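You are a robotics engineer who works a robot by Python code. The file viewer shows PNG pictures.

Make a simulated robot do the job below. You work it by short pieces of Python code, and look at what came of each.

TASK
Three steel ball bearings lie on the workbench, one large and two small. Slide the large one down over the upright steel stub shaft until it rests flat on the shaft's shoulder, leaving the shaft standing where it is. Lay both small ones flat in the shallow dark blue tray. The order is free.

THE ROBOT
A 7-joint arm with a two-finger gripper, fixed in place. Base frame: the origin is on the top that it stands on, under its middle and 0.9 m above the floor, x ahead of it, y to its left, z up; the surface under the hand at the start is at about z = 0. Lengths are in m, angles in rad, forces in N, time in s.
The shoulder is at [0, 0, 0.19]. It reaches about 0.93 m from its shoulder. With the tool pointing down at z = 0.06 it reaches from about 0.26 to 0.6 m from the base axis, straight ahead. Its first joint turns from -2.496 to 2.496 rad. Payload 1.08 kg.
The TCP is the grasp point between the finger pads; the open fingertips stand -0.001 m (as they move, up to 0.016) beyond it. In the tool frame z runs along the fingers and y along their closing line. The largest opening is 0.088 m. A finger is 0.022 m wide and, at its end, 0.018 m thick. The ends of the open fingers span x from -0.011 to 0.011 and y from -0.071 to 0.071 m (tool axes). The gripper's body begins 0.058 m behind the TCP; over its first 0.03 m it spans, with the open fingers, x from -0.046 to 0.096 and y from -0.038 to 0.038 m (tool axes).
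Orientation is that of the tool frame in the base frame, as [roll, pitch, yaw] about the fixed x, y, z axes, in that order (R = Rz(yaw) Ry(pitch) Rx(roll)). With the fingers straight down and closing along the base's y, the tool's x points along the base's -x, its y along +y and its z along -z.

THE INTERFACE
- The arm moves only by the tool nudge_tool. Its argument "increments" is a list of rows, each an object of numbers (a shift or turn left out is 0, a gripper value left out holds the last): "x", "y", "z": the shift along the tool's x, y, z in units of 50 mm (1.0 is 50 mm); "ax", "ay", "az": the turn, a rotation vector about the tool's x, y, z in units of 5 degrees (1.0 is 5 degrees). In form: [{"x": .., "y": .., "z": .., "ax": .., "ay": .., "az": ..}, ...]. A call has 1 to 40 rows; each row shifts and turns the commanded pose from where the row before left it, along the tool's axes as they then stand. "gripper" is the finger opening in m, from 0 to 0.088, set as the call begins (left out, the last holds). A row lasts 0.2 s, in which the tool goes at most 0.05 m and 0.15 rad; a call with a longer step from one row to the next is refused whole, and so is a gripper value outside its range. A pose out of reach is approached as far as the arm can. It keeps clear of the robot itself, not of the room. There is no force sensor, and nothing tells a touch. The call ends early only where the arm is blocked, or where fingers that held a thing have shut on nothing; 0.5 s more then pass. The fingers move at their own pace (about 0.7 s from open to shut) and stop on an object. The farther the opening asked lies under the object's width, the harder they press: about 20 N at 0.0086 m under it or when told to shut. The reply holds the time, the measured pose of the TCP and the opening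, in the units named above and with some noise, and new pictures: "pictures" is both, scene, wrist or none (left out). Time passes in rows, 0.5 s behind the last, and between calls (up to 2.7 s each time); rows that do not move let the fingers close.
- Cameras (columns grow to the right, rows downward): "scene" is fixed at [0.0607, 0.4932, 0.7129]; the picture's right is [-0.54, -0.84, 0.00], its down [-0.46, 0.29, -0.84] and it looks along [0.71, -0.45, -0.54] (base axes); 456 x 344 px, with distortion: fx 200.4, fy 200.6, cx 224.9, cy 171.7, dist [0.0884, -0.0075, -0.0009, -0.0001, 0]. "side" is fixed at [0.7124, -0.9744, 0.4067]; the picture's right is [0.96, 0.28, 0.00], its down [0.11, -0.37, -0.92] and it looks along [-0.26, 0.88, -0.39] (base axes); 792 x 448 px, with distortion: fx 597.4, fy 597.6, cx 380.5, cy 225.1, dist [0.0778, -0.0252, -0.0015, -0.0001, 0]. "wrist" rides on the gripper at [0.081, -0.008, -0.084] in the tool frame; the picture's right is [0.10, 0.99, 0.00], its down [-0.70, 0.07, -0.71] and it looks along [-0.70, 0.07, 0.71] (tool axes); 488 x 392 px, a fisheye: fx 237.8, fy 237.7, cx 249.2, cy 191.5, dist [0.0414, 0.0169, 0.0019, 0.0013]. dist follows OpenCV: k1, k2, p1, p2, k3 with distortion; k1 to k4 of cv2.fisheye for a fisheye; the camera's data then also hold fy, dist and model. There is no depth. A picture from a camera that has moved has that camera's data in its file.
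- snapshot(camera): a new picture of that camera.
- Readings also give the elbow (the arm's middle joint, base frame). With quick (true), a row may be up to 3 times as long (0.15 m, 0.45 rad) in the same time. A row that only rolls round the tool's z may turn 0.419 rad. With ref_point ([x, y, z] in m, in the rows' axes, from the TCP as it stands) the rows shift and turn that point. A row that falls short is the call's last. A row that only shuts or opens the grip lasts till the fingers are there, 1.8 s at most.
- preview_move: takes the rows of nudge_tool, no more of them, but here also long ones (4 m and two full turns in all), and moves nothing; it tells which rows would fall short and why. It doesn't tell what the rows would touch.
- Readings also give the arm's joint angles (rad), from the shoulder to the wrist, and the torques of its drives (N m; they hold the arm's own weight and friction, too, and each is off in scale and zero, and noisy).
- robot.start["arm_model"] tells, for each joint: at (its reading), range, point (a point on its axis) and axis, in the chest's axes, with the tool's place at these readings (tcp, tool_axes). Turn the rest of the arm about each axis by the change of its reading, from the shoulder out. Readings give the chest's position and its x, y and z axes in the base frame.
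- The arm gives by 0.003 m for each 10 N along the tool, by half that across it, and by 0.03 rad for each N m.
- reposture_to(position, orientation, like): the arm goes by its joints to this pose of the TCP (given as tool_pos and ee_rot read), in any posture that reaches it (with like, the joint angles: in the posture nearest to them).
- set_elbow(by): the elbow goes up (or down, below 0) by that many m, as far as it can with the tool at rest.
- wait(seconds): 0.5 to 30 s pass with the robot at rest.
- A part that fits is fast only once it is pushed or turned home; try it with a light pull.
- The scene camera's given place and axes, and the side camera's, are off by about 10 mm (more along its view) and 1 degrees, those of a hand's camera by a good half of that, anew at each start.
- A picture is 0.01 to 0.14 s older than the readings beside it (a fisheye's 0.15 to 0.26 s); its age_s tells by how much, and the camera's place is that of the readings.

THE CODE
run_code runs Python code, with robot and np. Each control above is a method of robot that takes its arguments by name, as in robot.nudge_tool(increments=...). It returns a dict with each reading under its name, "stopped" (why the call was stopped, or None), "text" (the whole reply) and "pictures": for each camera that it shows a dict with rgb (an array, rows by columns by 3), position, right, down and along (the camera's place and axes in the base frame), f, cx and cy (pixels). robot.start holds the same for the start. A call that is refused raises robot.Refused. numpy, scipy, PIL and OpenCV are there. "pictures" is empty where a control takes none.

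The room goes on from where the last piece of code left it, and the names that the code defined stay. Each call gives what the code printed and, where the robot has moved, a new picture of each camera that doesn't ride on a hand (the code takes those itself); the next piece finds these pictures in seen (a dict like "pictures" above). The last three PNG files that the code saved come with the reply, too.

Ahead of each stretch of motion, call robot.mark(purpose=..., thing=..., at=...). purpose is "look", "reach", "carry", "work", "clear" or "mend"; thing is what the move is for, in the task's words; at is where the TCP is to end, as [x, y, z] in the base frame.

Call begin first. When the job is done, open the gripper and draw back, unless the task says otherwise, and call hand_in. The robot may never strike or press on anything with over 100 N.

Request:
begin()

```text
The code runs in /workdir/runs/start0.
t: 0.0
tool_pos: [0.4775, -0.289, 0.2046]
ee_rot: [3.14, 0.0, 3.141]
gripper_width: 0.0881
joint angles: [0.489, 0.375, 0.042, 0.133, -0.037, 0.494, -0.56]
joint torques: [-0.66, -10.66, 0.03, -4.02, 0.16, -0.19, -0.06]
elbow: [0.3213, -0.1955, 0.4693]
chest position: [-0.0, -0.0001, 0.2754]
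chest axes: [[1.0, 0.0, 0.0], [0.0, 1.0, 0.0], [0.0, 0.0, 1.0]]
at 0 s; pictures: scene, side
```

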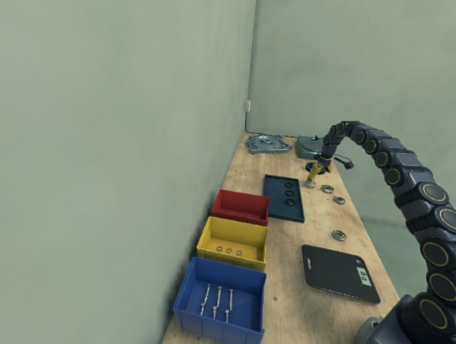

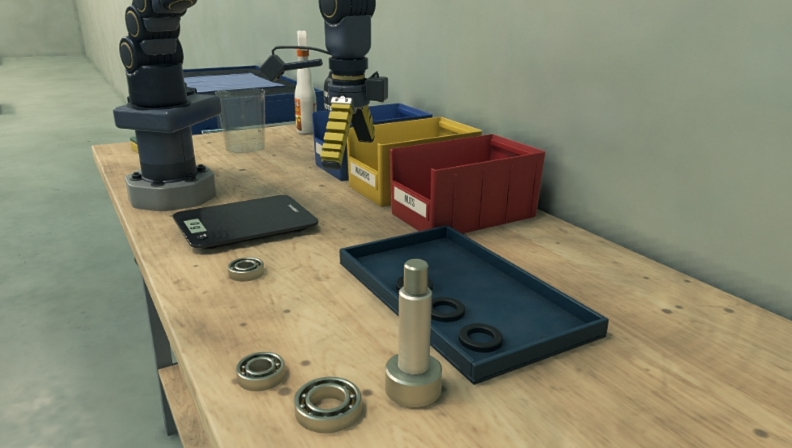

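```python
import cv2, json
from PIL import Image
print(robot.start.keys())
print(robot.start['text'])
print(robot.start['arm_model'])
pics={}
for c in ['scene','side','wrist']:
    r=robot.snapshot(camera=c)
    print(r.keys())
    p=r['pictures'][c]
    pics[c]=p
    print(c,{k:v for k,v in p.items() if k!='rgb'},p['rgb'].shape)
    im=Image.fromarray(p['rgb'])
    im.resize((im.width*(2 if c=='side' else 3),im.height*(2 if c=='side' else 3)),Image.LANCZOS).save(c+'0.png')
```

```text
dict_keys(['stopped', 'text', 't', 'tool_pos', 'ee_rot', 'gripper_width', 'joint angles', 'joint torques', 'elbow', 'chest position', 'chest axes', 'pictures', 'arm_model'])
t: 0.0
tool_pos: [0.4775, -0.289, 0.2046]
ee_rot: [3.14, 0.0, 3.141]
gripper_width: 0.0881
joint angles: [0.489, 0.375, 0.042, 0.133, -0.037, 0.494, -0.56]
joint torques: [-0.66, -10.66, 0.03, -4.02, 0.16, -0.19, -0.06]
elbow: [0.3213, -0.1955, 0.4693]
chest position: [-0.0, -0.0001, 0.2754]
chest axes: [[1.0, 0.0, 0.0], [0.0, 1.0, 0.0], [0.0, 0.0, 1.0]]
{'at': [0.48799, 0.37612, 0.04154, 0.13265, -0.03595, 0.4941, -0.5599], 'range': [[-2.46091, 2.46091], [-0.41888, 0.64577], [-0.62832, 0.62832], [-0.29671, 0.64577], [-2.86234, 2.86234], [-0.68068, 0.68068], [-3.00197, 3.00197]], 'point': [[0.0, 0.0, -0.085], [0.052, -0.0276, 0.0931], [0.1404, -0.0772, 0.1411], [0.3214, -0.1937, 0.1943], [0.3687, -0.2234, 0.1893], [0.4761, -0.2907, 0.1043], [0.4761, -0.2907, 0.0443]], 'axis': [[0.0, 0.0, -1.0], [1.4067, 2.6498, 0.0], [0.7567, -0.4017, -1.8072], [2.1342, 3.3801, 0.1423], [0.8439, -0.5291, -0.0889], [1.5936, 2.5418, -0.0007], [-0.0007, 0.0001, -1.0]], 'slides': [False, False, False, False, False, False, False], 'tcp': [0.476, -0.2907, -0.0706], 'tool_axes': [[-1.0, 0.0002, 0.0007], [0.0002, 1.0, 0.0001], [-0.0007, 0.0001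, -1.0]]}
dict_keys(['stopped', 'text', 'taken', 'pictures'])
scene {'position': array([0.0607, 0.4932, 0.7129]), 'right': array([-0.5404, -0.8414,  0.    ]), 'down': array([-0.4557,  0.2927, -0.8406]), 'along': array([ 0.7073, -0.4543, -0.5416]), 'f': 200.4, 'cx': 224.9, 'cy': 171.7, 'fy': 200.6, 'dist': array([ 0.0884, -0.0075, -0.0009, -0.0001,  0.    ]), 'model': 'radial', 'age_s': 0.028} (344, 456, 3)
dict_keys(['stopped', 'text', 'taken', 'pictures'])
side {'position': array([ 0.7124, -0.9744,  0.4067]), 'right': array([0.9594, 0.2821, 0.    ]), 'down': array([ 0.1096, -0.3728, -0.9214]), 'along': array([-0.26  ,  0.884 , -0.3886]), 'f': 597.4, 'cx': 380.5, 'cy': 225.1, 'fy': 597.6, 'dist': array([ 0.0778, -0.0252, -0.0015, -0.0001,  0.    ]), 'model': 'radial', 'age_s': 0.027} (448, 792, 3)
dict_keys(['stopped', 'text', 'taken', 'pictures'])
wrist {'position': array([ 0.3943, -0.3006,  0.2895]), 'right': array([-1.038e-01,  9.946e-01,  8.000e-04]), 'down': array([0.7018, 0.0727, 0.7087]), 'along': array([ 0.7048,  0.0741, -0.7055]), 'f': 237.8, 'cx': 249.2, 'cy': 191.5, 'fy': 237.7, 'dist': array([0.0414, 0.0169, 0.0019, 0.0013]), 'model': 'fisheye', 'age_s': 0.199} (392, 488, 3)
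at 0 s; pictures: scene0.png, side0.png, wrist0.png
```

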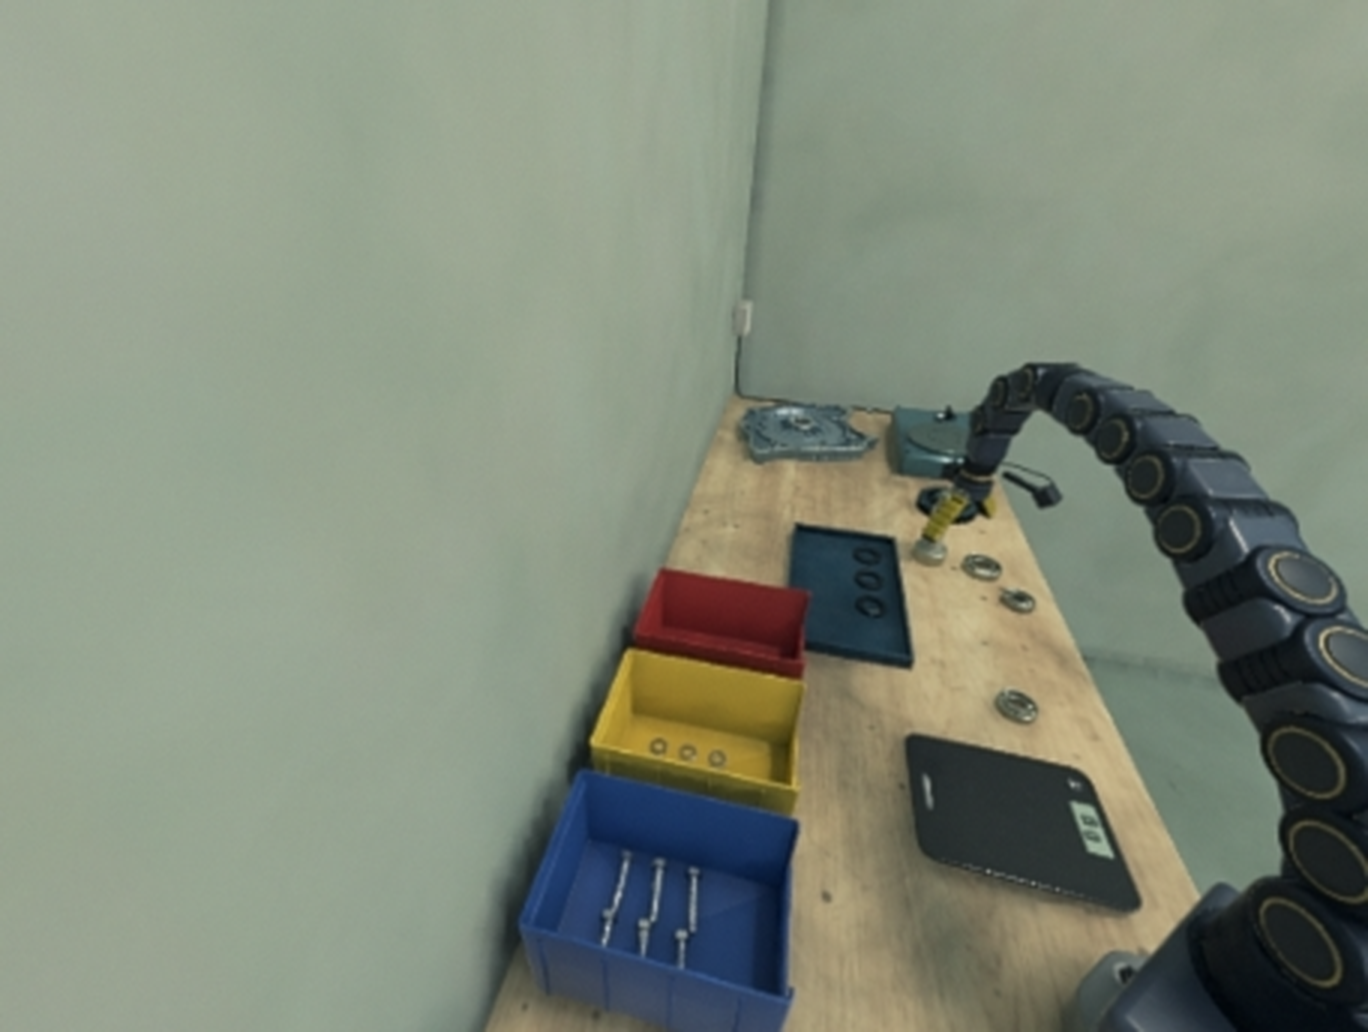

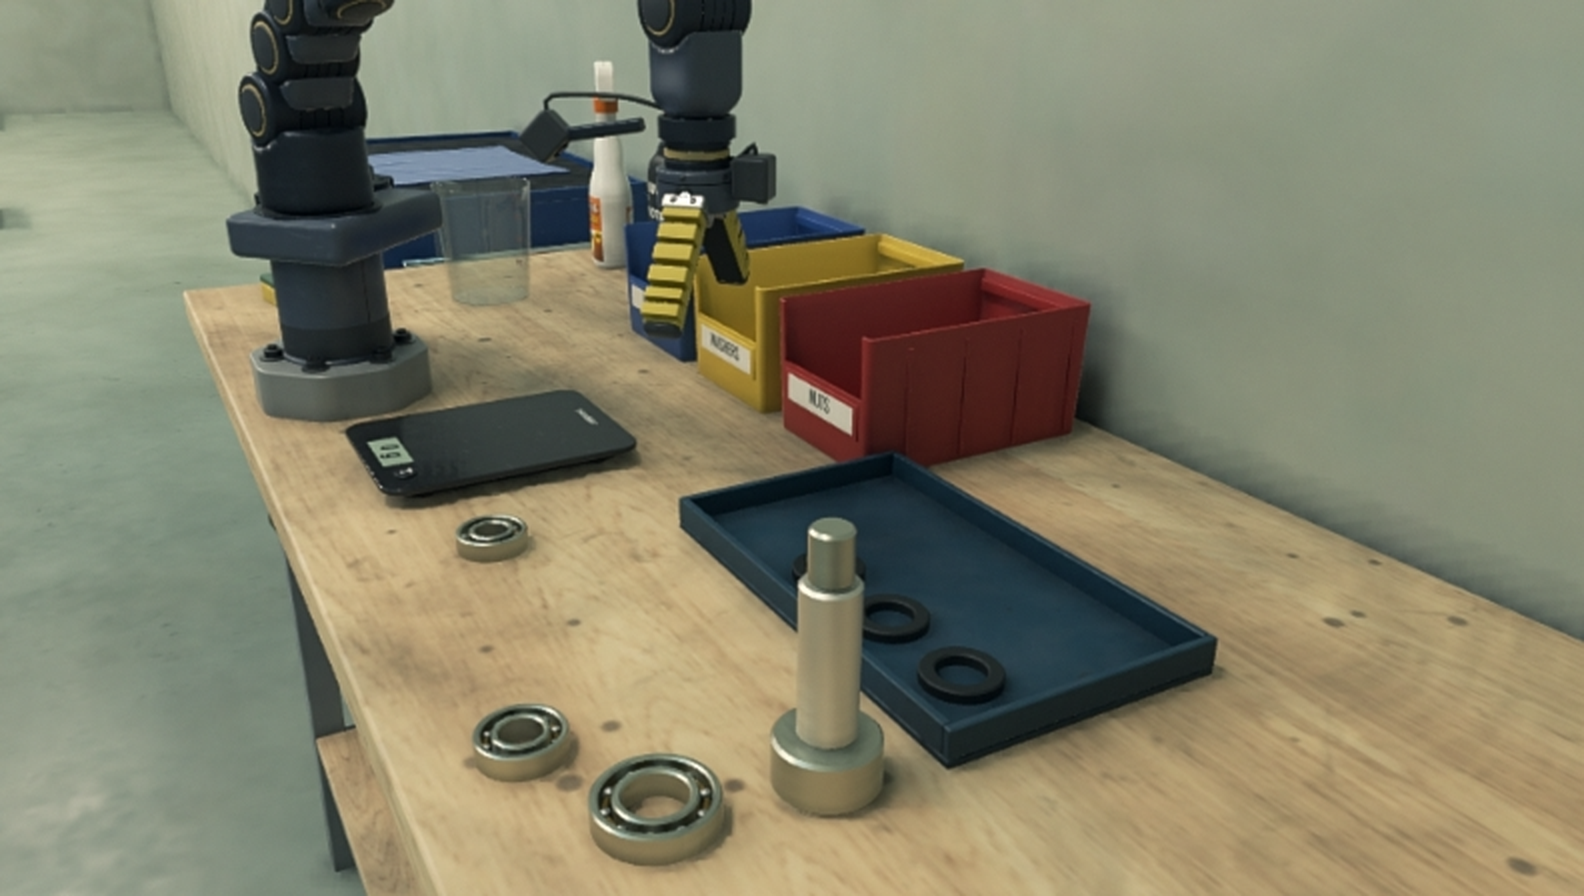

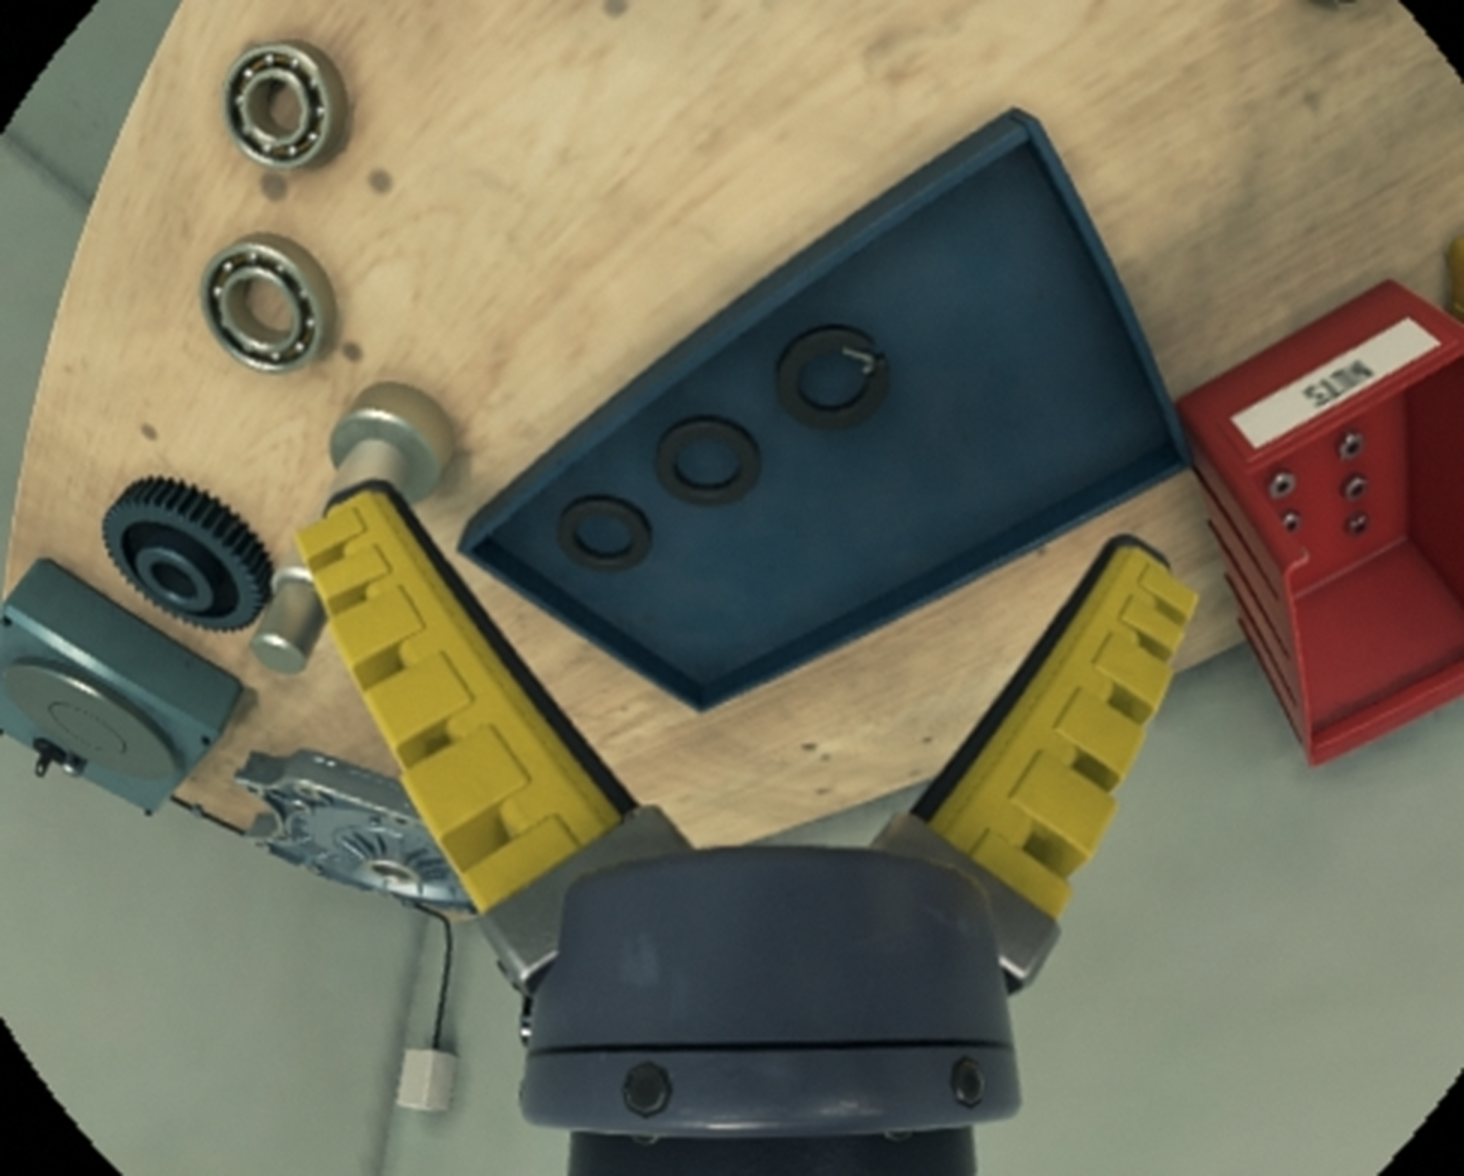

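```python
from scipy.spatial.transform import Rotation as Rot
from scipy.optimize import least_squares
def Kof(p): return np.array([[p['f'],0,p['cx']],[0,p['fy'],p['cy']],[0,0,1.]])
def Rof(p): return np.array([p['right'],p['down'],p['along']])
def proj(p,P):
    P=np.atleast_2d(np.asarray(P,float))
    Pc=(P-p['position'])@Rof(p).T
    if p['model']=='fisheye':
        r=np.hypot(Pc[:,0],Pc[:,1]); th=np.arctan2(r,Pc[:,2]); k=p['dist']
        thd=th*(1+k[0]*th**2+k[1]*th**4+k[2]*th**6+k[3]*th**8)
        s=thd/np.maximum(r,1e-12)
        return np.stack([p['f']*Pc[:,0]*s+p['cx'],p['fy']*Pc[:,1]*s+p['cy']],1)
    uv,_=cv2.projectPoints(Pc.reshape(-1,1,3),np.zeros(3),np.zeros(3),Kof(p),np.array(p['dist'],float))
    return uv.reshape(-1,2)
def ray(p,uv):
    uv=np.atleast_2d(np.asarray(uv,float))
    if p['model']=='fisheye':
        x=(uv[:,0]-p['cx'])/p['f']; y=(uv[:,1]-p['cy'])/p['fy']; thd=np.hypot(x,y); th=thd.copy(); k=p['dist']
        for _ in range(30):
            th=thd/(1+k[0]*th**2+k[1]*th**4+k[2]*th**6+k[3]*th**8)
        d=np.stack([np.sin(th)*x/thd,np.sin(th)*y/thd,np.cos(th)],1)
    else:
        n=cv2.undistortPoints(uv.reshape(-1,1,2),Kof(p),np.array(p['dist'],float)).reshape(-1,2)
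        d=np.c_[n,np.ones(len(n))]; d/=np.linalg.norm(d,axis=1)[:,None]
    return d@Rof(p)
def onz(p,uv,z):
    d=ray(p,uv); t=(z-p['position'][2])/d[:,2]
    return p['position']+d*t[:,None]
def tri(obs):
    A=np.zeros((3,3)); b=np.zeros(3)
    for p,uv in obs:
        d=ray(p,uv)[0]; M=np.eye(3)-np.outer(d,d); A+=M; b+=M@p['position']
    X=np.linalg.solve(A,b)
    return X,[np.round(proj(p,X)[0]-np.array(uv),1) for p,uv in obs]
def snap(c,n=8):
    ps=[robot.snapshot(camera=c)['pictures'][c] for _ in range(n)]
    p=dict(ps[-1]); p['rgbf']=np.mean([q['rgb'].astype(float) for q in ps],0)
    p['rgb']=p['rgbf'].round().astype(np.uint8)
    for k in ['position','right','down','along']: p[k]=np.mean([q[k] for q in ps],0)
    p['pos_sd']=np.std([q['position'] for q in ps],0)
    return p
def crop(p,box,s,name,pts=None,curves=None,gamma=1.0,grid=None):
    x0,y0,x1,y1=box
    im=p['rgb'][y0:y1,x0:x1]
    if gamma!=1: im=(255*(im/255.)**gamma).astype(np.uint8)
    im=np.ascontiguousarray(cv2.resize(im,None,fx=s,fy=s,interpolation=cv2.INTER_CUBIC))
    T=lambda uv:((np.asarray(uv,float)-[x0,y0]+0.5)*s-0.5)
    if grid:
        for x in range((x0//grid+1)*grid,x1,grid):
            X=int(round(T([x,0])[0])); cv2.line(im,(X,0),(X,10),(255,255,255),1); cv2.putText(im,str(x),(X-12,22),0,0.4,(255,0,0),1)
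        for y in range((y0//grid+1)*grid,y1,grid):
            Y=int(round(T([0,y])[1])); cv2.line(im,(0,Y),(10,Y),(255,255,255),1); cv2.putText(im,str(y),(12,Y+4),0,0.4,(255,0,0),1)
    cols=[(255,0,0),(0,255,0),(0,255,255),(255,0,255),(255,255,0)]
    for i,c in enumerate(curves or []):
        cv2.polylines(im,[np.round(T(c)*16).astype(np.int32)],False,cols[i%5],1,cv2.LINE_AA,4)
    if pts is not None:
        for q in pts: cv2.circle(im,tuple(np.round(T(q)*16).astype(int)),24,(255,0,0),-1,cv2.LINE_AA,4)
    if name: Image.fromarray(im).save(name)
    return im
P0={c:snap(c,12) for c in ['scene','side','wrist']}
print(P0['wrist']['pos_sd'],P0['wrist']['position'])
crop(P0['side'],(215,240,465,448),6,'a.png',grid=10)
crop(P0['wrist'],(50,0,190,235),6,'b.png',grid=10)
crop(P0['scene'],(250,150,370,260),10,'c.png',grid=10)
```

```text
[5.55111512e-17 5.55111512e-17 5.55111512e-17] [ 0.3943 -0.3006  0.2895]
at 0 s; pictures: a.png, b.png, c.png
```

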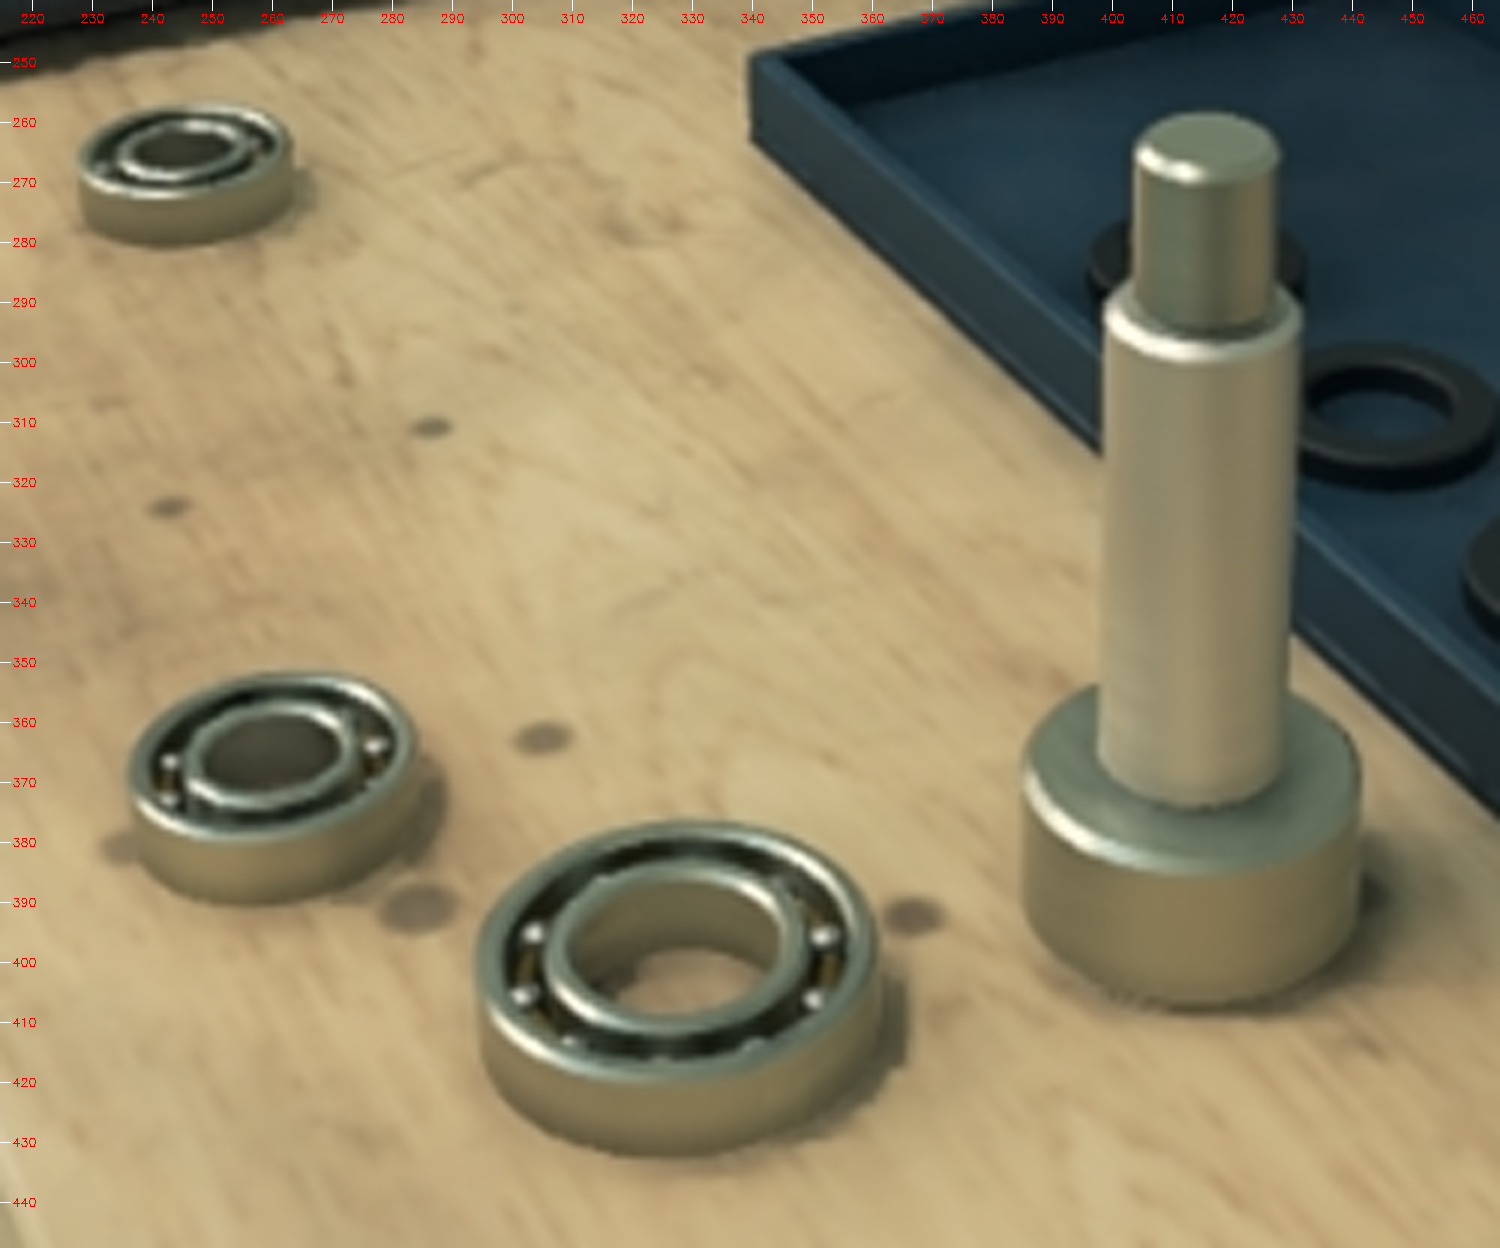

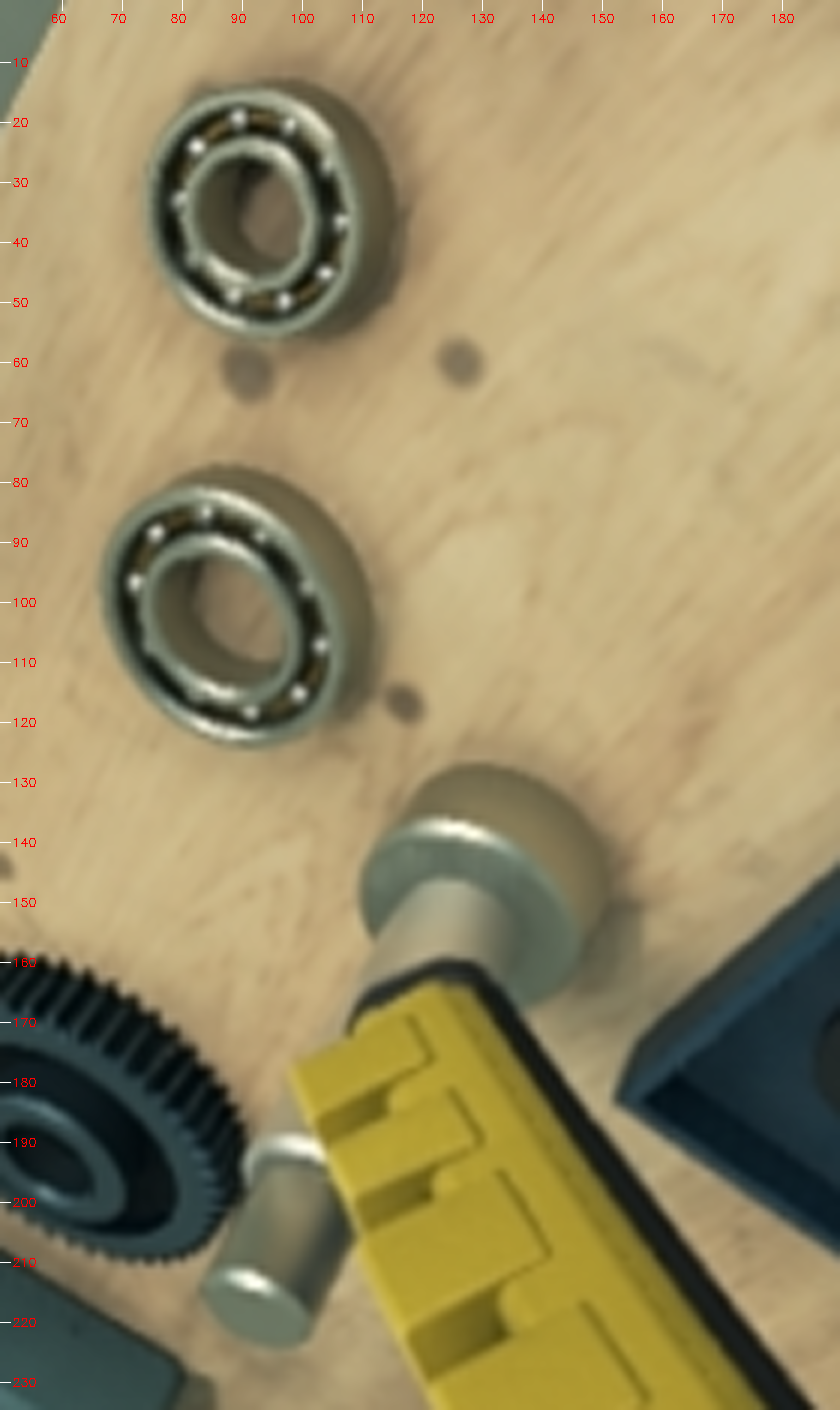

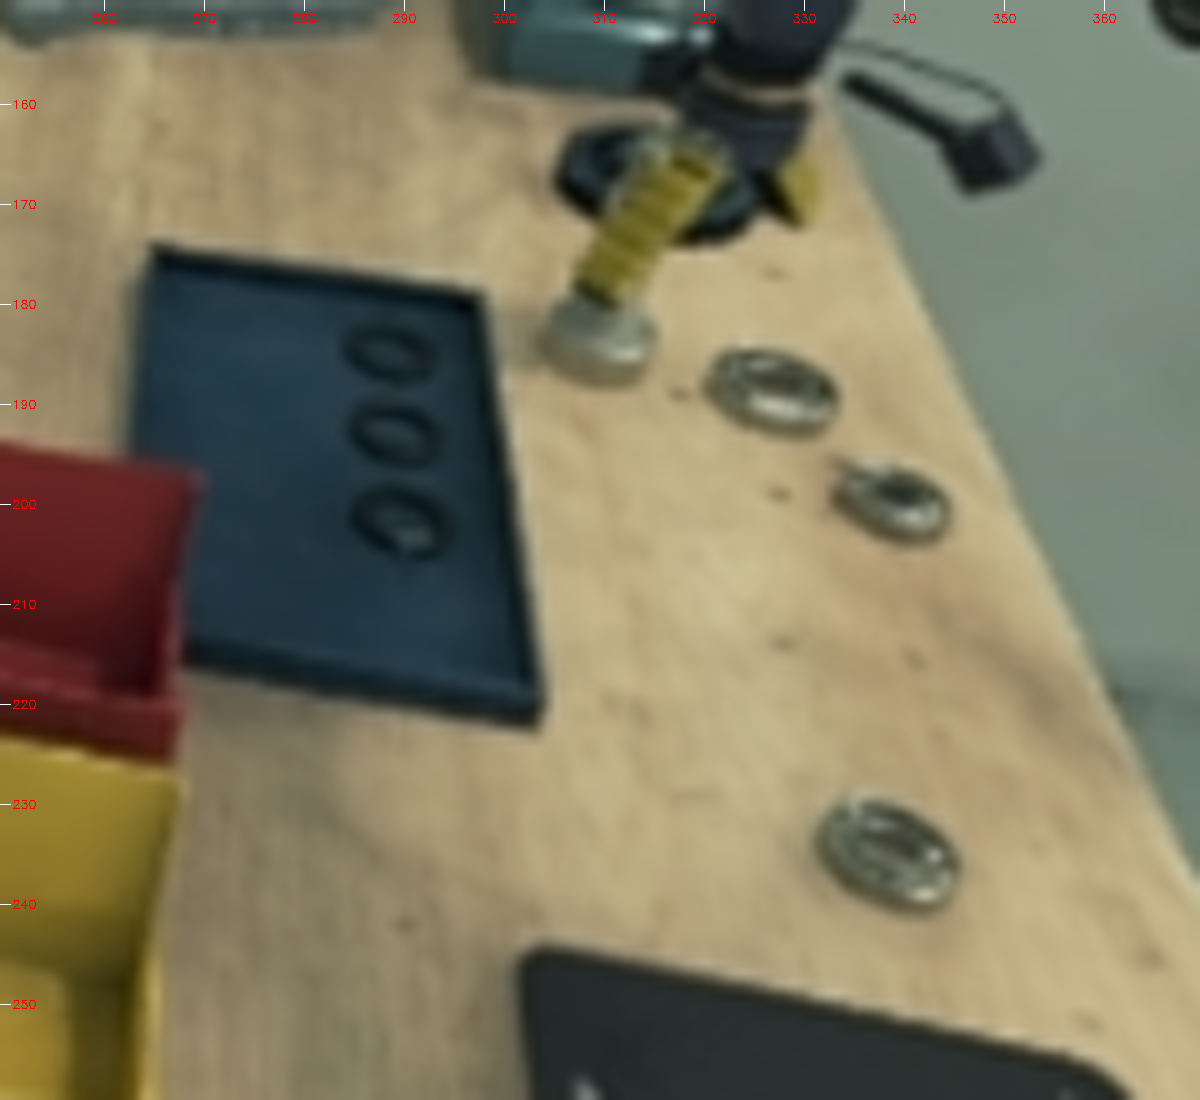

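```python
S,W,C=P0['side'],P0['wrist'],P0['scene']
sa=lambda x,y:(215+(x+.5)/6-.5,240+(y+.5)/6-.5)
wb=lambda x,y:(50+(x+.5)/6-.5,0+(y+.5)/6-.5)
cc=lambda x,y:(250+(x+.5)/10-.5,150+(y+.5)/10-.5)
w3=lambda x,y:((x+.5)/3-.5,(y+.5)/3-.5)
s2=lambda x,y:((x+.5)/2-.5,(y+.5)/2-.5)
F={'big':[(S,sa(676,948)),(W,wb(223,615)),(C,cc(774,385))],
 'sm1':[(S,sa(272,754)),(W,wb(255,214)),(C,cc(893,497))],
 'sm2':[(S,sa(185,150)),(C,cc(892,850))],
 'spotA':[(S,sa(542,738)),(W,wb(461,362)),(C,cc(779,494))],
 'spotB':[(S,sa(913,916)),(W,wb(405,704)),(C,cc(680,394))],
 'spotC':[(S,sa(417,908)),(W,wb(247,372))],
 'spotD':[(S,sa(431,427)),(W,w3(615,5)),(C,cc(783,643))],
 'spotE':[(S,sa(169,507)),(C,cc(912,657))],
 'top':[(S,sa(1207,143)),(W,wb(256,1312))],
 'trayNearBaseL':[(S,s2(681,498)),(W,w3(1017,110)),(C,cc(545,708))],
 'trayFarL':[(S,s2(948,733)),(W,w3(460,547)),(C,cc(486,292))],
 'trayFarR':[(S,s2(1216,638)),(W,w3(702,712)),(C,cc(152,244))],
 'trayNearR':[(S,s2(895,452)),(W,w3(1190,466))],
}
for k,o in F.items():
    X,e=tri(o); z={'big':.015,'sm1':.012,'sm2':.012,'top':X[2]}.get(k,0.02 if 'tray' in k else 0)
    print(k,X.round(4),e,[onz(p,uv,z)[0,:2].round(4) for p,uv in o])
```

```text
big [ 0.5248 -0.5103  0.0035] [array([5.4, 1.1]), array([ 4.4, -0.4]), array([ 2. , -0.4])] [array([ 0.5243, -0.5234]), array([ 0.5198, -0.5093]), array([ 0.5209, -0.4814])]
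sm1 [ 0.4342 -0.4794  0.0021] [array([5.9, 2. ]), array([ 5.7, -0.4]), array([ 2.5, -0.6])] [array([ 0.4332, -0.49  ]), array([ 0.4325, -0.4813]), array([ 0.4327, -0.4504])]
sm2 [ 0.2968 -0.2525  0.    ] [array([5.7, 0.3]), array([2.3, 0.7])] [array([ 0.3005, -0.2752]), array([ 0.2997, -0.2353])]
spotA [ 0.4723 -0.4446 -0.0105] [array([5.5, 1.5]), array([4.5, 0.2]), array([ 2.3, -0.3])] [array([ 0.4712, -0.4569]), array([ 0.4691, -0.4457]), array([ 0.4712, -0.4192])]
spotB [ 0.5561 -0.4748 -0.0099] [array([5.4, 1. ]), array([ 3.7, -0.5]), array([ 1.8, -0.3])] [array([ 0.5539, -0.4866]), array([ 0.5516, -0.4753]), array([ 0.5533, -0.451 ])]
spotC [ 0.468  -0.5024 -0.005 ] [array([ 1.4, -0.1]), array([-0.6, -0.9])] [array([ 0.4697, -0.5086]), array([ 0.4681, -0.4983])]
spotD [ 0.4027 -0.3446 -0.0117] [array([4.6, 1.9]), array([4.3, 1.4]), array([ 2.4, -0. ])] [array([ 0.4037, -0.3597]), array([ 0.401 , -0.3477]), array([ 0.4029, -0.3214])]
spotE [ 0.3636 -0.3846 -0.0124] [array([7.4, 0.2]), array([2.3, 0.5])] [array([ 0.3648, -0.4041]), array([ 0.366 , -0.3641])]
top [ 0.5981 -0.4585  0.1445] [array([ 1.3, -1. ]), array([-0.5, -1.3])] [array([ 0.5974, -0.4609]), array([ 0.6006, -0.4588])]
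trayNearBaseL [ 0.422  -0.1892  0.0094] [array([3.3, 3.2]), array([5.7, 4.1]), array([2.6, 0.3])] [array([ 0.421 , -0.2009]), array([ 0.4179, -0.2011]), array([ 0.4237, -0.1707])]
trayFarL [ 0.6626 -0.4279  0.0143] [array([ 5.2, -0. ]), array([ 2.3, -0.2]), array([1.3, 0.1])] [array([ 0.6579, -0.4376]), array([ 0.6579, -0.4294]), array([ 0.6628, -0.4149])]
trayFarR [ 0.804  -0.2872  0.0166] [array([ 4.4, -0.6]), array([1.2, 0.8]), array([0.9, 0.7])] [array([ 0.7981, -0.2962]), array([ 0.7963, -0.29  ]), array([ 0.809 , -0.2836])]
trayNearR [ 0.56   -0.0528  0.0164] [array([ 0.9, -1. ]), array([-0.5, -1.4])] [array([ 0.5608, -0.0662]), array([ 0.5602, -0.0537])]
at 0 s; pictures: none, as the robot has not moved
```

```python
def Rdown(yaw_deg):
    # yaw 0: tool x along -X, y along +Y
    return Rot.from_euler('z',yaw_deg,degrees=True).as_matrix()@np.diag([-1.,1,-1])
cmdp=np.array(robot.start['tool_pos'],float); cmdR=Rdown(0)
def rows_from(poses,p=None,R=None):
    p=cmdp.copy() if p is None else p; R=cmdR.copy() if R is None else R
    rows=[]
    for q,Q in poses:
        d=R.T@(np.asarray(q)-p)/0.05; a=np.degrees(Rot.from_matrix(R.T@Q).as_rotvec())/5
        rows.append(dict(x=float(d[0]),y=float(d[1]),z=float(d[2]),ax=float(a[0]),ay=float(a[1]),az=float(a[2])))
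        p=np.asarray(q,float); R=Q
    return rows
for name,q in [('big',[.522,-.508,.015]),('shaftTop',[.598,-.459,.19]),('shaftLow',[.598,-.459,.04]),('sm1',[.433,-.479,.015]),('sm2',[.298,-.255,.015]),('tray',[.56,-.17,.02])]:
    for yaw in [0,-40]:
        r=robot.preview_move(increments=rows_from([([q[0],q[1],.2],Rdown(yaw)),(q,Rdown(yaw))]))
        print(name,yaw,r['text'])
print(r)
```

```text
big 0 would fall short: row 1, 2 (row 1: joint 6 at its end (1 is at the shoulder); short by 0.168 m and 0.0 rad; no clear posture reaches the last pose from here)
big -40 would fall short: row 1, 2 (row 1: joint 6 at its end (1 is at the shoulder); short by 0.168 m and 0.524 rad; no clear posture reaches the last pose from here)
shaftTop 0 would fall short: row 1, 2 (row 1: joint 6 at its end (1 is at the shoulder); short by 0.166 m and 0.0 rad; no clear posture reaches the last pose from here)
shaftTop -40 would fall short: row 1, 2 (row 1: joint 6 at its end (1 is at the shoulder); short by 0.166 m and 0.559 rad; no clear posture reaches the last pose from here)
shaftLow 0 would fall short: row 1, 2 (row 1: joint 6 at its end (1 is at the shoulder); short by 0.166 m and 0.0 rad; no clear posture reaches the last pose from here)
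shaftLow -40 would fall short: row 1, 2 (row 1: joint 6 at its end (1 is at the shoulder); short by 0.166 m and 0.559 rad; no clear posture reaches the last pose from here)
sm1 0 would fall short: row 1, 2 (row 1: joint 6 at its end (1 is at the shoulder); short by 0.094 m and 0.0 rad; no clear posture reaches the last pose from here; it does with the tool turned by [-0.192, -0.192, 0.0] rad about the base axes)
sm1 -40 would fall short: row 1, 2 (row 1: joint 6 at its end (1 is at the shoulder); short by 0.089 m and 0.314 rad; no clear posture reaches the last pose from here; it does with the tool turned by [-0.175, -0.192, 0.0] rad about the base axes)
sm2 0 every row is in reach
sm2 -40 every row is in reach
tray 0 every row is in reach
tray -40 every row is in reach
{'stopped': None, 'text': 'every row is in reach', 'every row is in reach': '', 'pictures': {}}
at 0 s; pictures: scene, side
```

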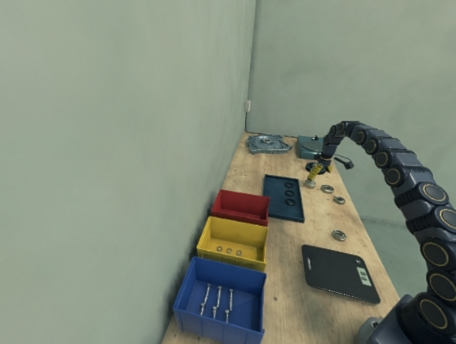

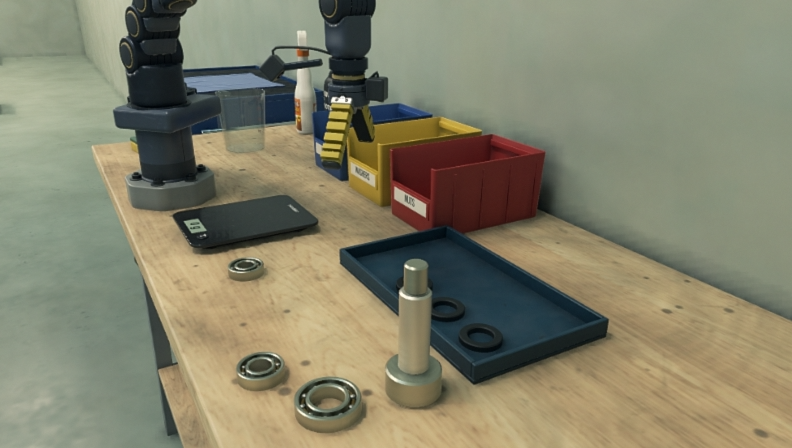

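```python
tp=np.array([0.476,-0.2907,0.2048]); R0=Rdown(0)
def tool2w(X,p=tp,R=R0): return p+np.atleast_2d(X)@R.T
cur=[]
for z in [0,-.058,-.088,-.12,-.15]:
    cur.append(proj(S,tool2w([[-.046,0,z],[0,0,z],[.096,0,z]])))
pts=proj(S,tool2w([[0,0,0],[.081,-.008,-.084],[0,0,-.058],[0,0,-.088],[0,0,-.12],[0,0,-.15],[.011,-.055,0],[-.011,-.055,0],[.011,.055,0],[-.011,.055,0]]))
crop(S,(245,0,405,180),8,'a.png',pts=pts,curves=cur,gamma=.7,grid=10)
crop(W,(85,150,415,392),4,'b.png',gamma=.7,grid=10,pts=proj(W,tool2w([[0,0,0],[.011,-.055,0],[-.011,-.055,0],[.011,.055,0],[-.011,.055,0]],np.array(robot.start['tool_pos']))))
```

```text
at 0 s; pictures: a.png, b.png
```

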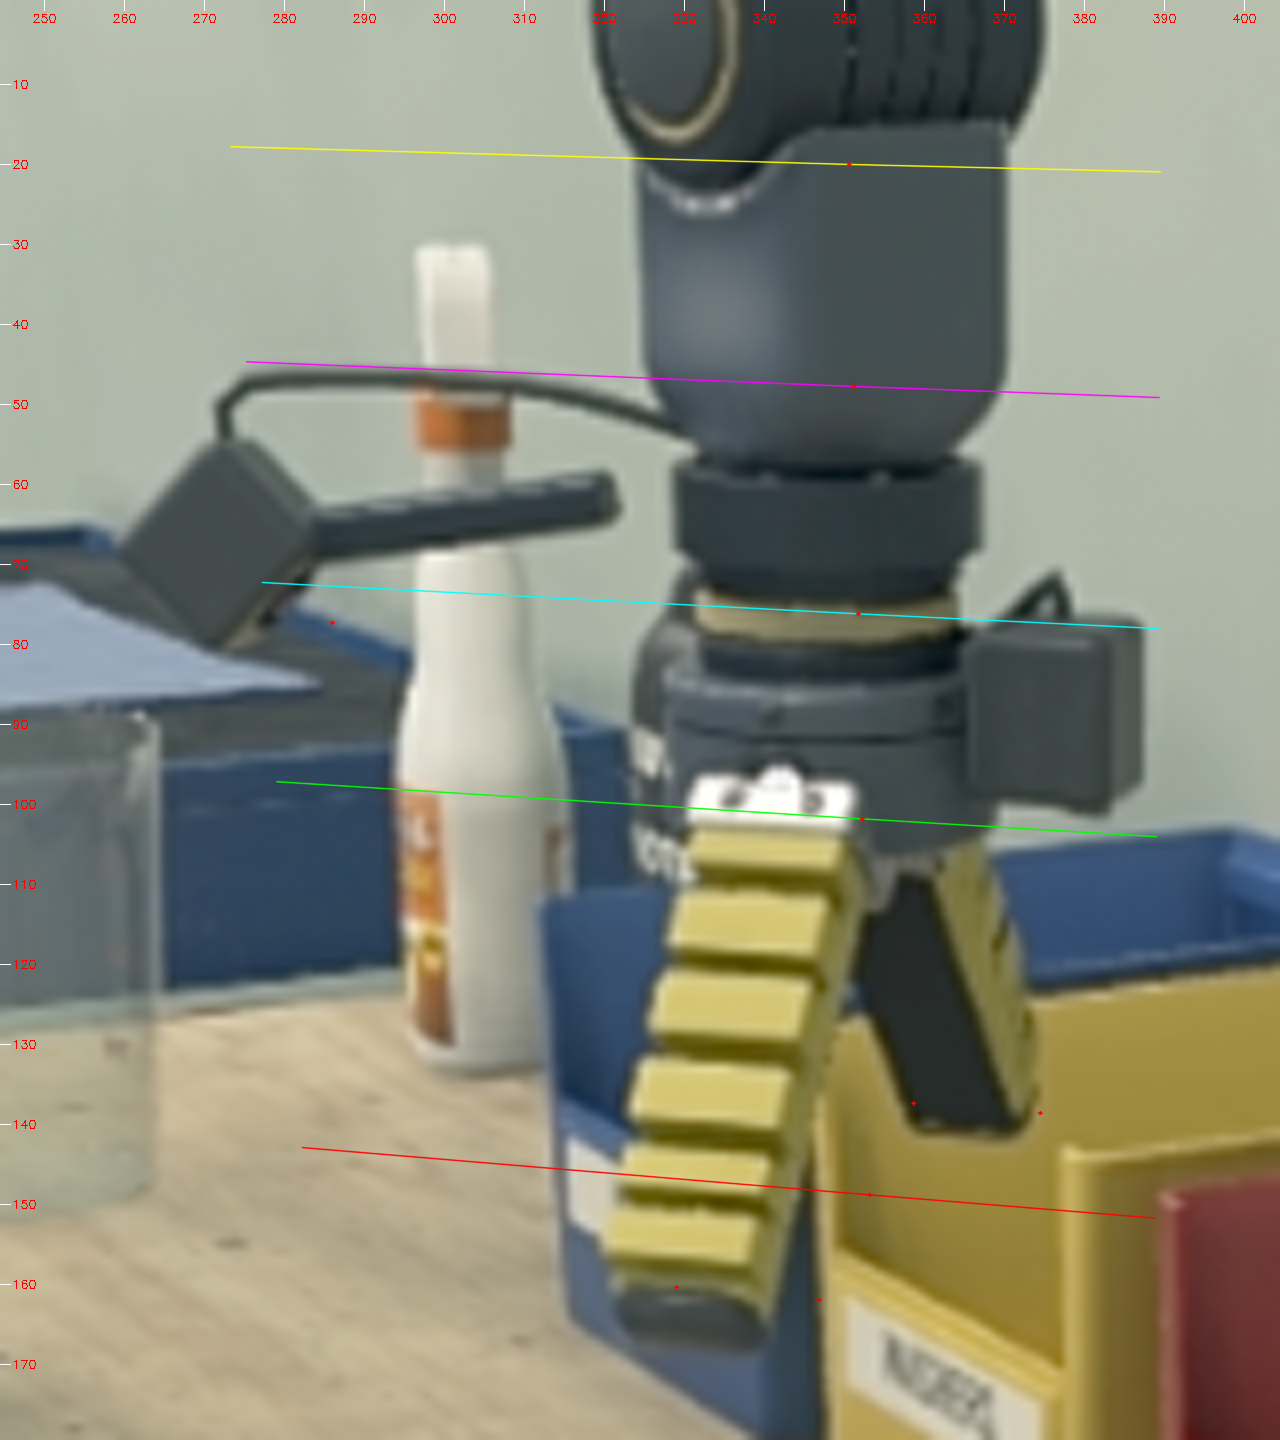

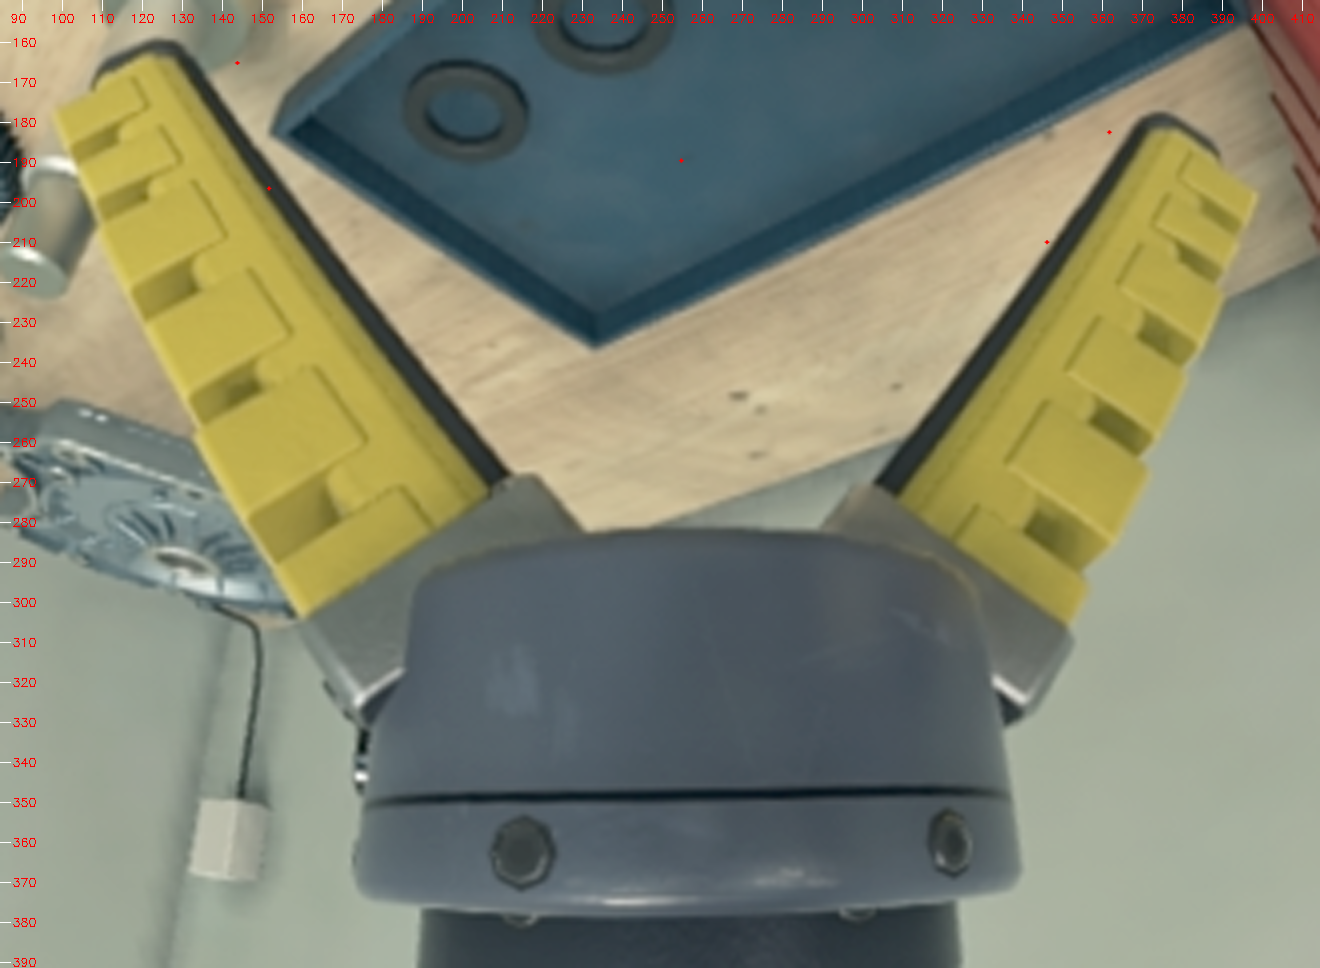

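```python
AM=robot.start['arm_model']; q0=np.array(AM['at']); rng=np.array(AM['range']); chest=np.array([0,0,0.2754])
def fk(q,full=False):
    R=np.eye(3); t=np.zeros(3); pts=[]
    for i in range(7):
        a=np.array(AM['axis'][i]); p=np.array(AM['point'][i]); pts.append(R@p+t+chest)
        Ri=Rot.from_rotvec(a*(q[i]-q0[i])).as_matrix(); t=t+R@(p-Ri@p); R=R@Ri
    out=R@np.array(AM['tcp'])+t+chest, R@np.array(AM['tool_axes']).T
    return out+(np.array(pts),) if full else out
def ik(p,R,qi):
    f=lambda q:np.r_[(fk(q)[0]-p)*100,Rot.from_matrix(fk(q)[1]@R.T).as_rotvec()*30,0.03*(q-qi)]
    s=least_squares(f,np.clip(qi,rng[:,0]+1e-3,rng[:,1]-1e-3),bounds=(rng[:,0],rng[:,1]))
    return s.x,np.linalg.norm(s.fun[:6])
def Rtop(phi,t):
    # camera on top; fingers point down and towards azimuth phi, t degrees from the vertical
    return Rot.from_euler('z',phi,degrees=True).as_matrix()@Rot.from_euler('y',-t,degrees=True).as_matrix()@np.diag([1.,-1,-1])
print(Rtop(0,45).round(2))
for name,p in [('sm1',[.428,-.477,.02]),('tray',[.66,-.23,.025]),('big',[.515,-.505,.02]),('shaftTop',[.59,-.455,.2]),('shaftLow',[.59,-.455,.05])]:
    az=np.degrees(np.arctan2(p[1],p[0]))
    for t in [35,45]:
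      for d in [10,20,30]:
        q,e=ik(np.array(p),Rtop(az+d,t),np.array([.7,.45,0,.2,0,.1,2.7]))
        print(name,t,round(az+d),q.round(2),round(e,3))
print('scale',onz(S,[s2(390,500),s2(636,448),s2(585,395),s2(345,435)],0.005).round(3))
print('rings',onz(W,[w3(832,376),w3(707,459),w3(603,534)],0.008).round(3))
print('gear',onz(W,[w3(180,565),w3(200,490),w3(265,560)],0.015).round(3))
```

```text
[[ 0.71  0.    0.71]
 [ 0.   -1.    0.  ]
 [ 0.71  0.   -0.71]]
sm1 35 -38 [0.85 0.56 0.04 0.04 0.24 0.23 2.75] 0.0
sm1 35 -28 [ 0.98  0.58 -0.03  0.01  0.32  0.28  2.55] 0.0
sm1 35 -18 [ 0.93  0.61  0.04 -0.05  0.44  0.35  2.34] 0.314
sm1 45 -38 [ 1.1   0.57 -0.13  0.07  0.28  0.13  2.73] 0.0
sm1 45 -28 [ 1.27  0.61 -0.21 -0.    0.33  0.22  2.53] 0.0
sm1 45 -18 [ 1.15  0.65 -0.09 -0.08  0.51  0.32  2.28] 0.0
tray 35 -9 [ 0.35  0.6   0.02 -0.06  0.16  0.31  2.87] 3.944
tray 35 1 [ 0.38  0.6   0.03 -0.06  0.3   0.33  2.62] 4.42
tray 35 11 [ 0.41  0.6   0.03 -0.05  0.41  0.34  2.38] 5.163
tray 45 -9 [ 0.37  0.62  0.02 -0.06  0.25  0.25  2.79] 2.708
tray 45 1 [ 0.41  0.62  0.03 -0.05  0.46  0.27  2.48] 3.369
tray 45 11 [ 0.44  0.61  0.04 -0.05  0.61  0.3   2.22] 4.349
big 35 -34 [ 0.79  0.6   0.02 -0.06  0.15  0.31  2.88] 6.107
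big 35 -24 [ 0.82  0.6   0.02 -0.06  0.29  0.32  2.62] 6.566
big 35 -14 [ 0.84  0.6   0.03 -0.05  0.4   0.34  2.39] 7.284
big 45 -34 [ 0.8   0.61  0.02 -0.06  0.24  0.25  2.8 ] 4.902
big 45 -24 [ 0.84  0.61  0.03 -0.05  0.45  0.27  2.5 ] 5.534
big 45 -14 [ 0.87  0.61  0.04 -0.05  0.6   0.29  2.24] 6.479
shaftTop 35 -28 [ 0.67  0.5   0.02 -0.06  0.13  0.41  2.92] 4.759
shaftTop 35 -18 [ 0.69  0.5   0.03 -0.06  0.24  0.42  2.71] 5.233
shaftTop 35 -8 [ 0.72  0.5   0.03 -0.05  0.35  0.43  2.51] 5.984
shaftTop 45 -28 [ 0.68  0.51  0.02 -0.06  0.18  0.35  2.88] 2.877
shaftTop 45 -18 [ 0.71  0.51  0.03 -0.05  0.35  0.36  2.64] 3.52
shaftTop 45 -8 [ 0.74  0.51  0.04 -0.05  0.49  0.38  2.42] 4.518
shaftLow 35 -28 [ 0.67  0.58  0.02 -0.06  0.14  0.32  2.89] 7.305
shaftLow 35 -18 [ 0.7   0.58  0.02 -0.06  0.27  0.33  2.65] 7.758
shaftLow 35 -8 [ 0.72  0.58  0.03 -0.05  0.38  0.35  2.42] 8.472
shaftLow 45 -28 [ 0.68  0.59  0.02 -0.06  0.22  0.26  2.83] 5.986
shaftLow 45 -18 [ 0.72  0.59  0.03 -0.05  0.41  0.28  2.54] 6.604
shaftLow 45 -8 [ 0.74  0.59  0.04 -0.05  0.56  0.3   2.29] 7.542
scale [[ 0.193 -0.238  0.005]
 [ 0.337 -0.086  0.005]
 [ 0.24   0.024  0.005]
 [ 0.08  -0.131  0.005]]
rings [[ 0.546 -0.247  0.008]
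 [ 0.598 -0.299  0.008]
 [ 0.652 -0.352  0.008]]
gear [[ 0.697 -0.643  0.015]
 [ 0.632 -0.593  0.015]
 [ 0.686 -0.568  0.015]]
at 0 s; pictures: none, as the robot has not moved
```

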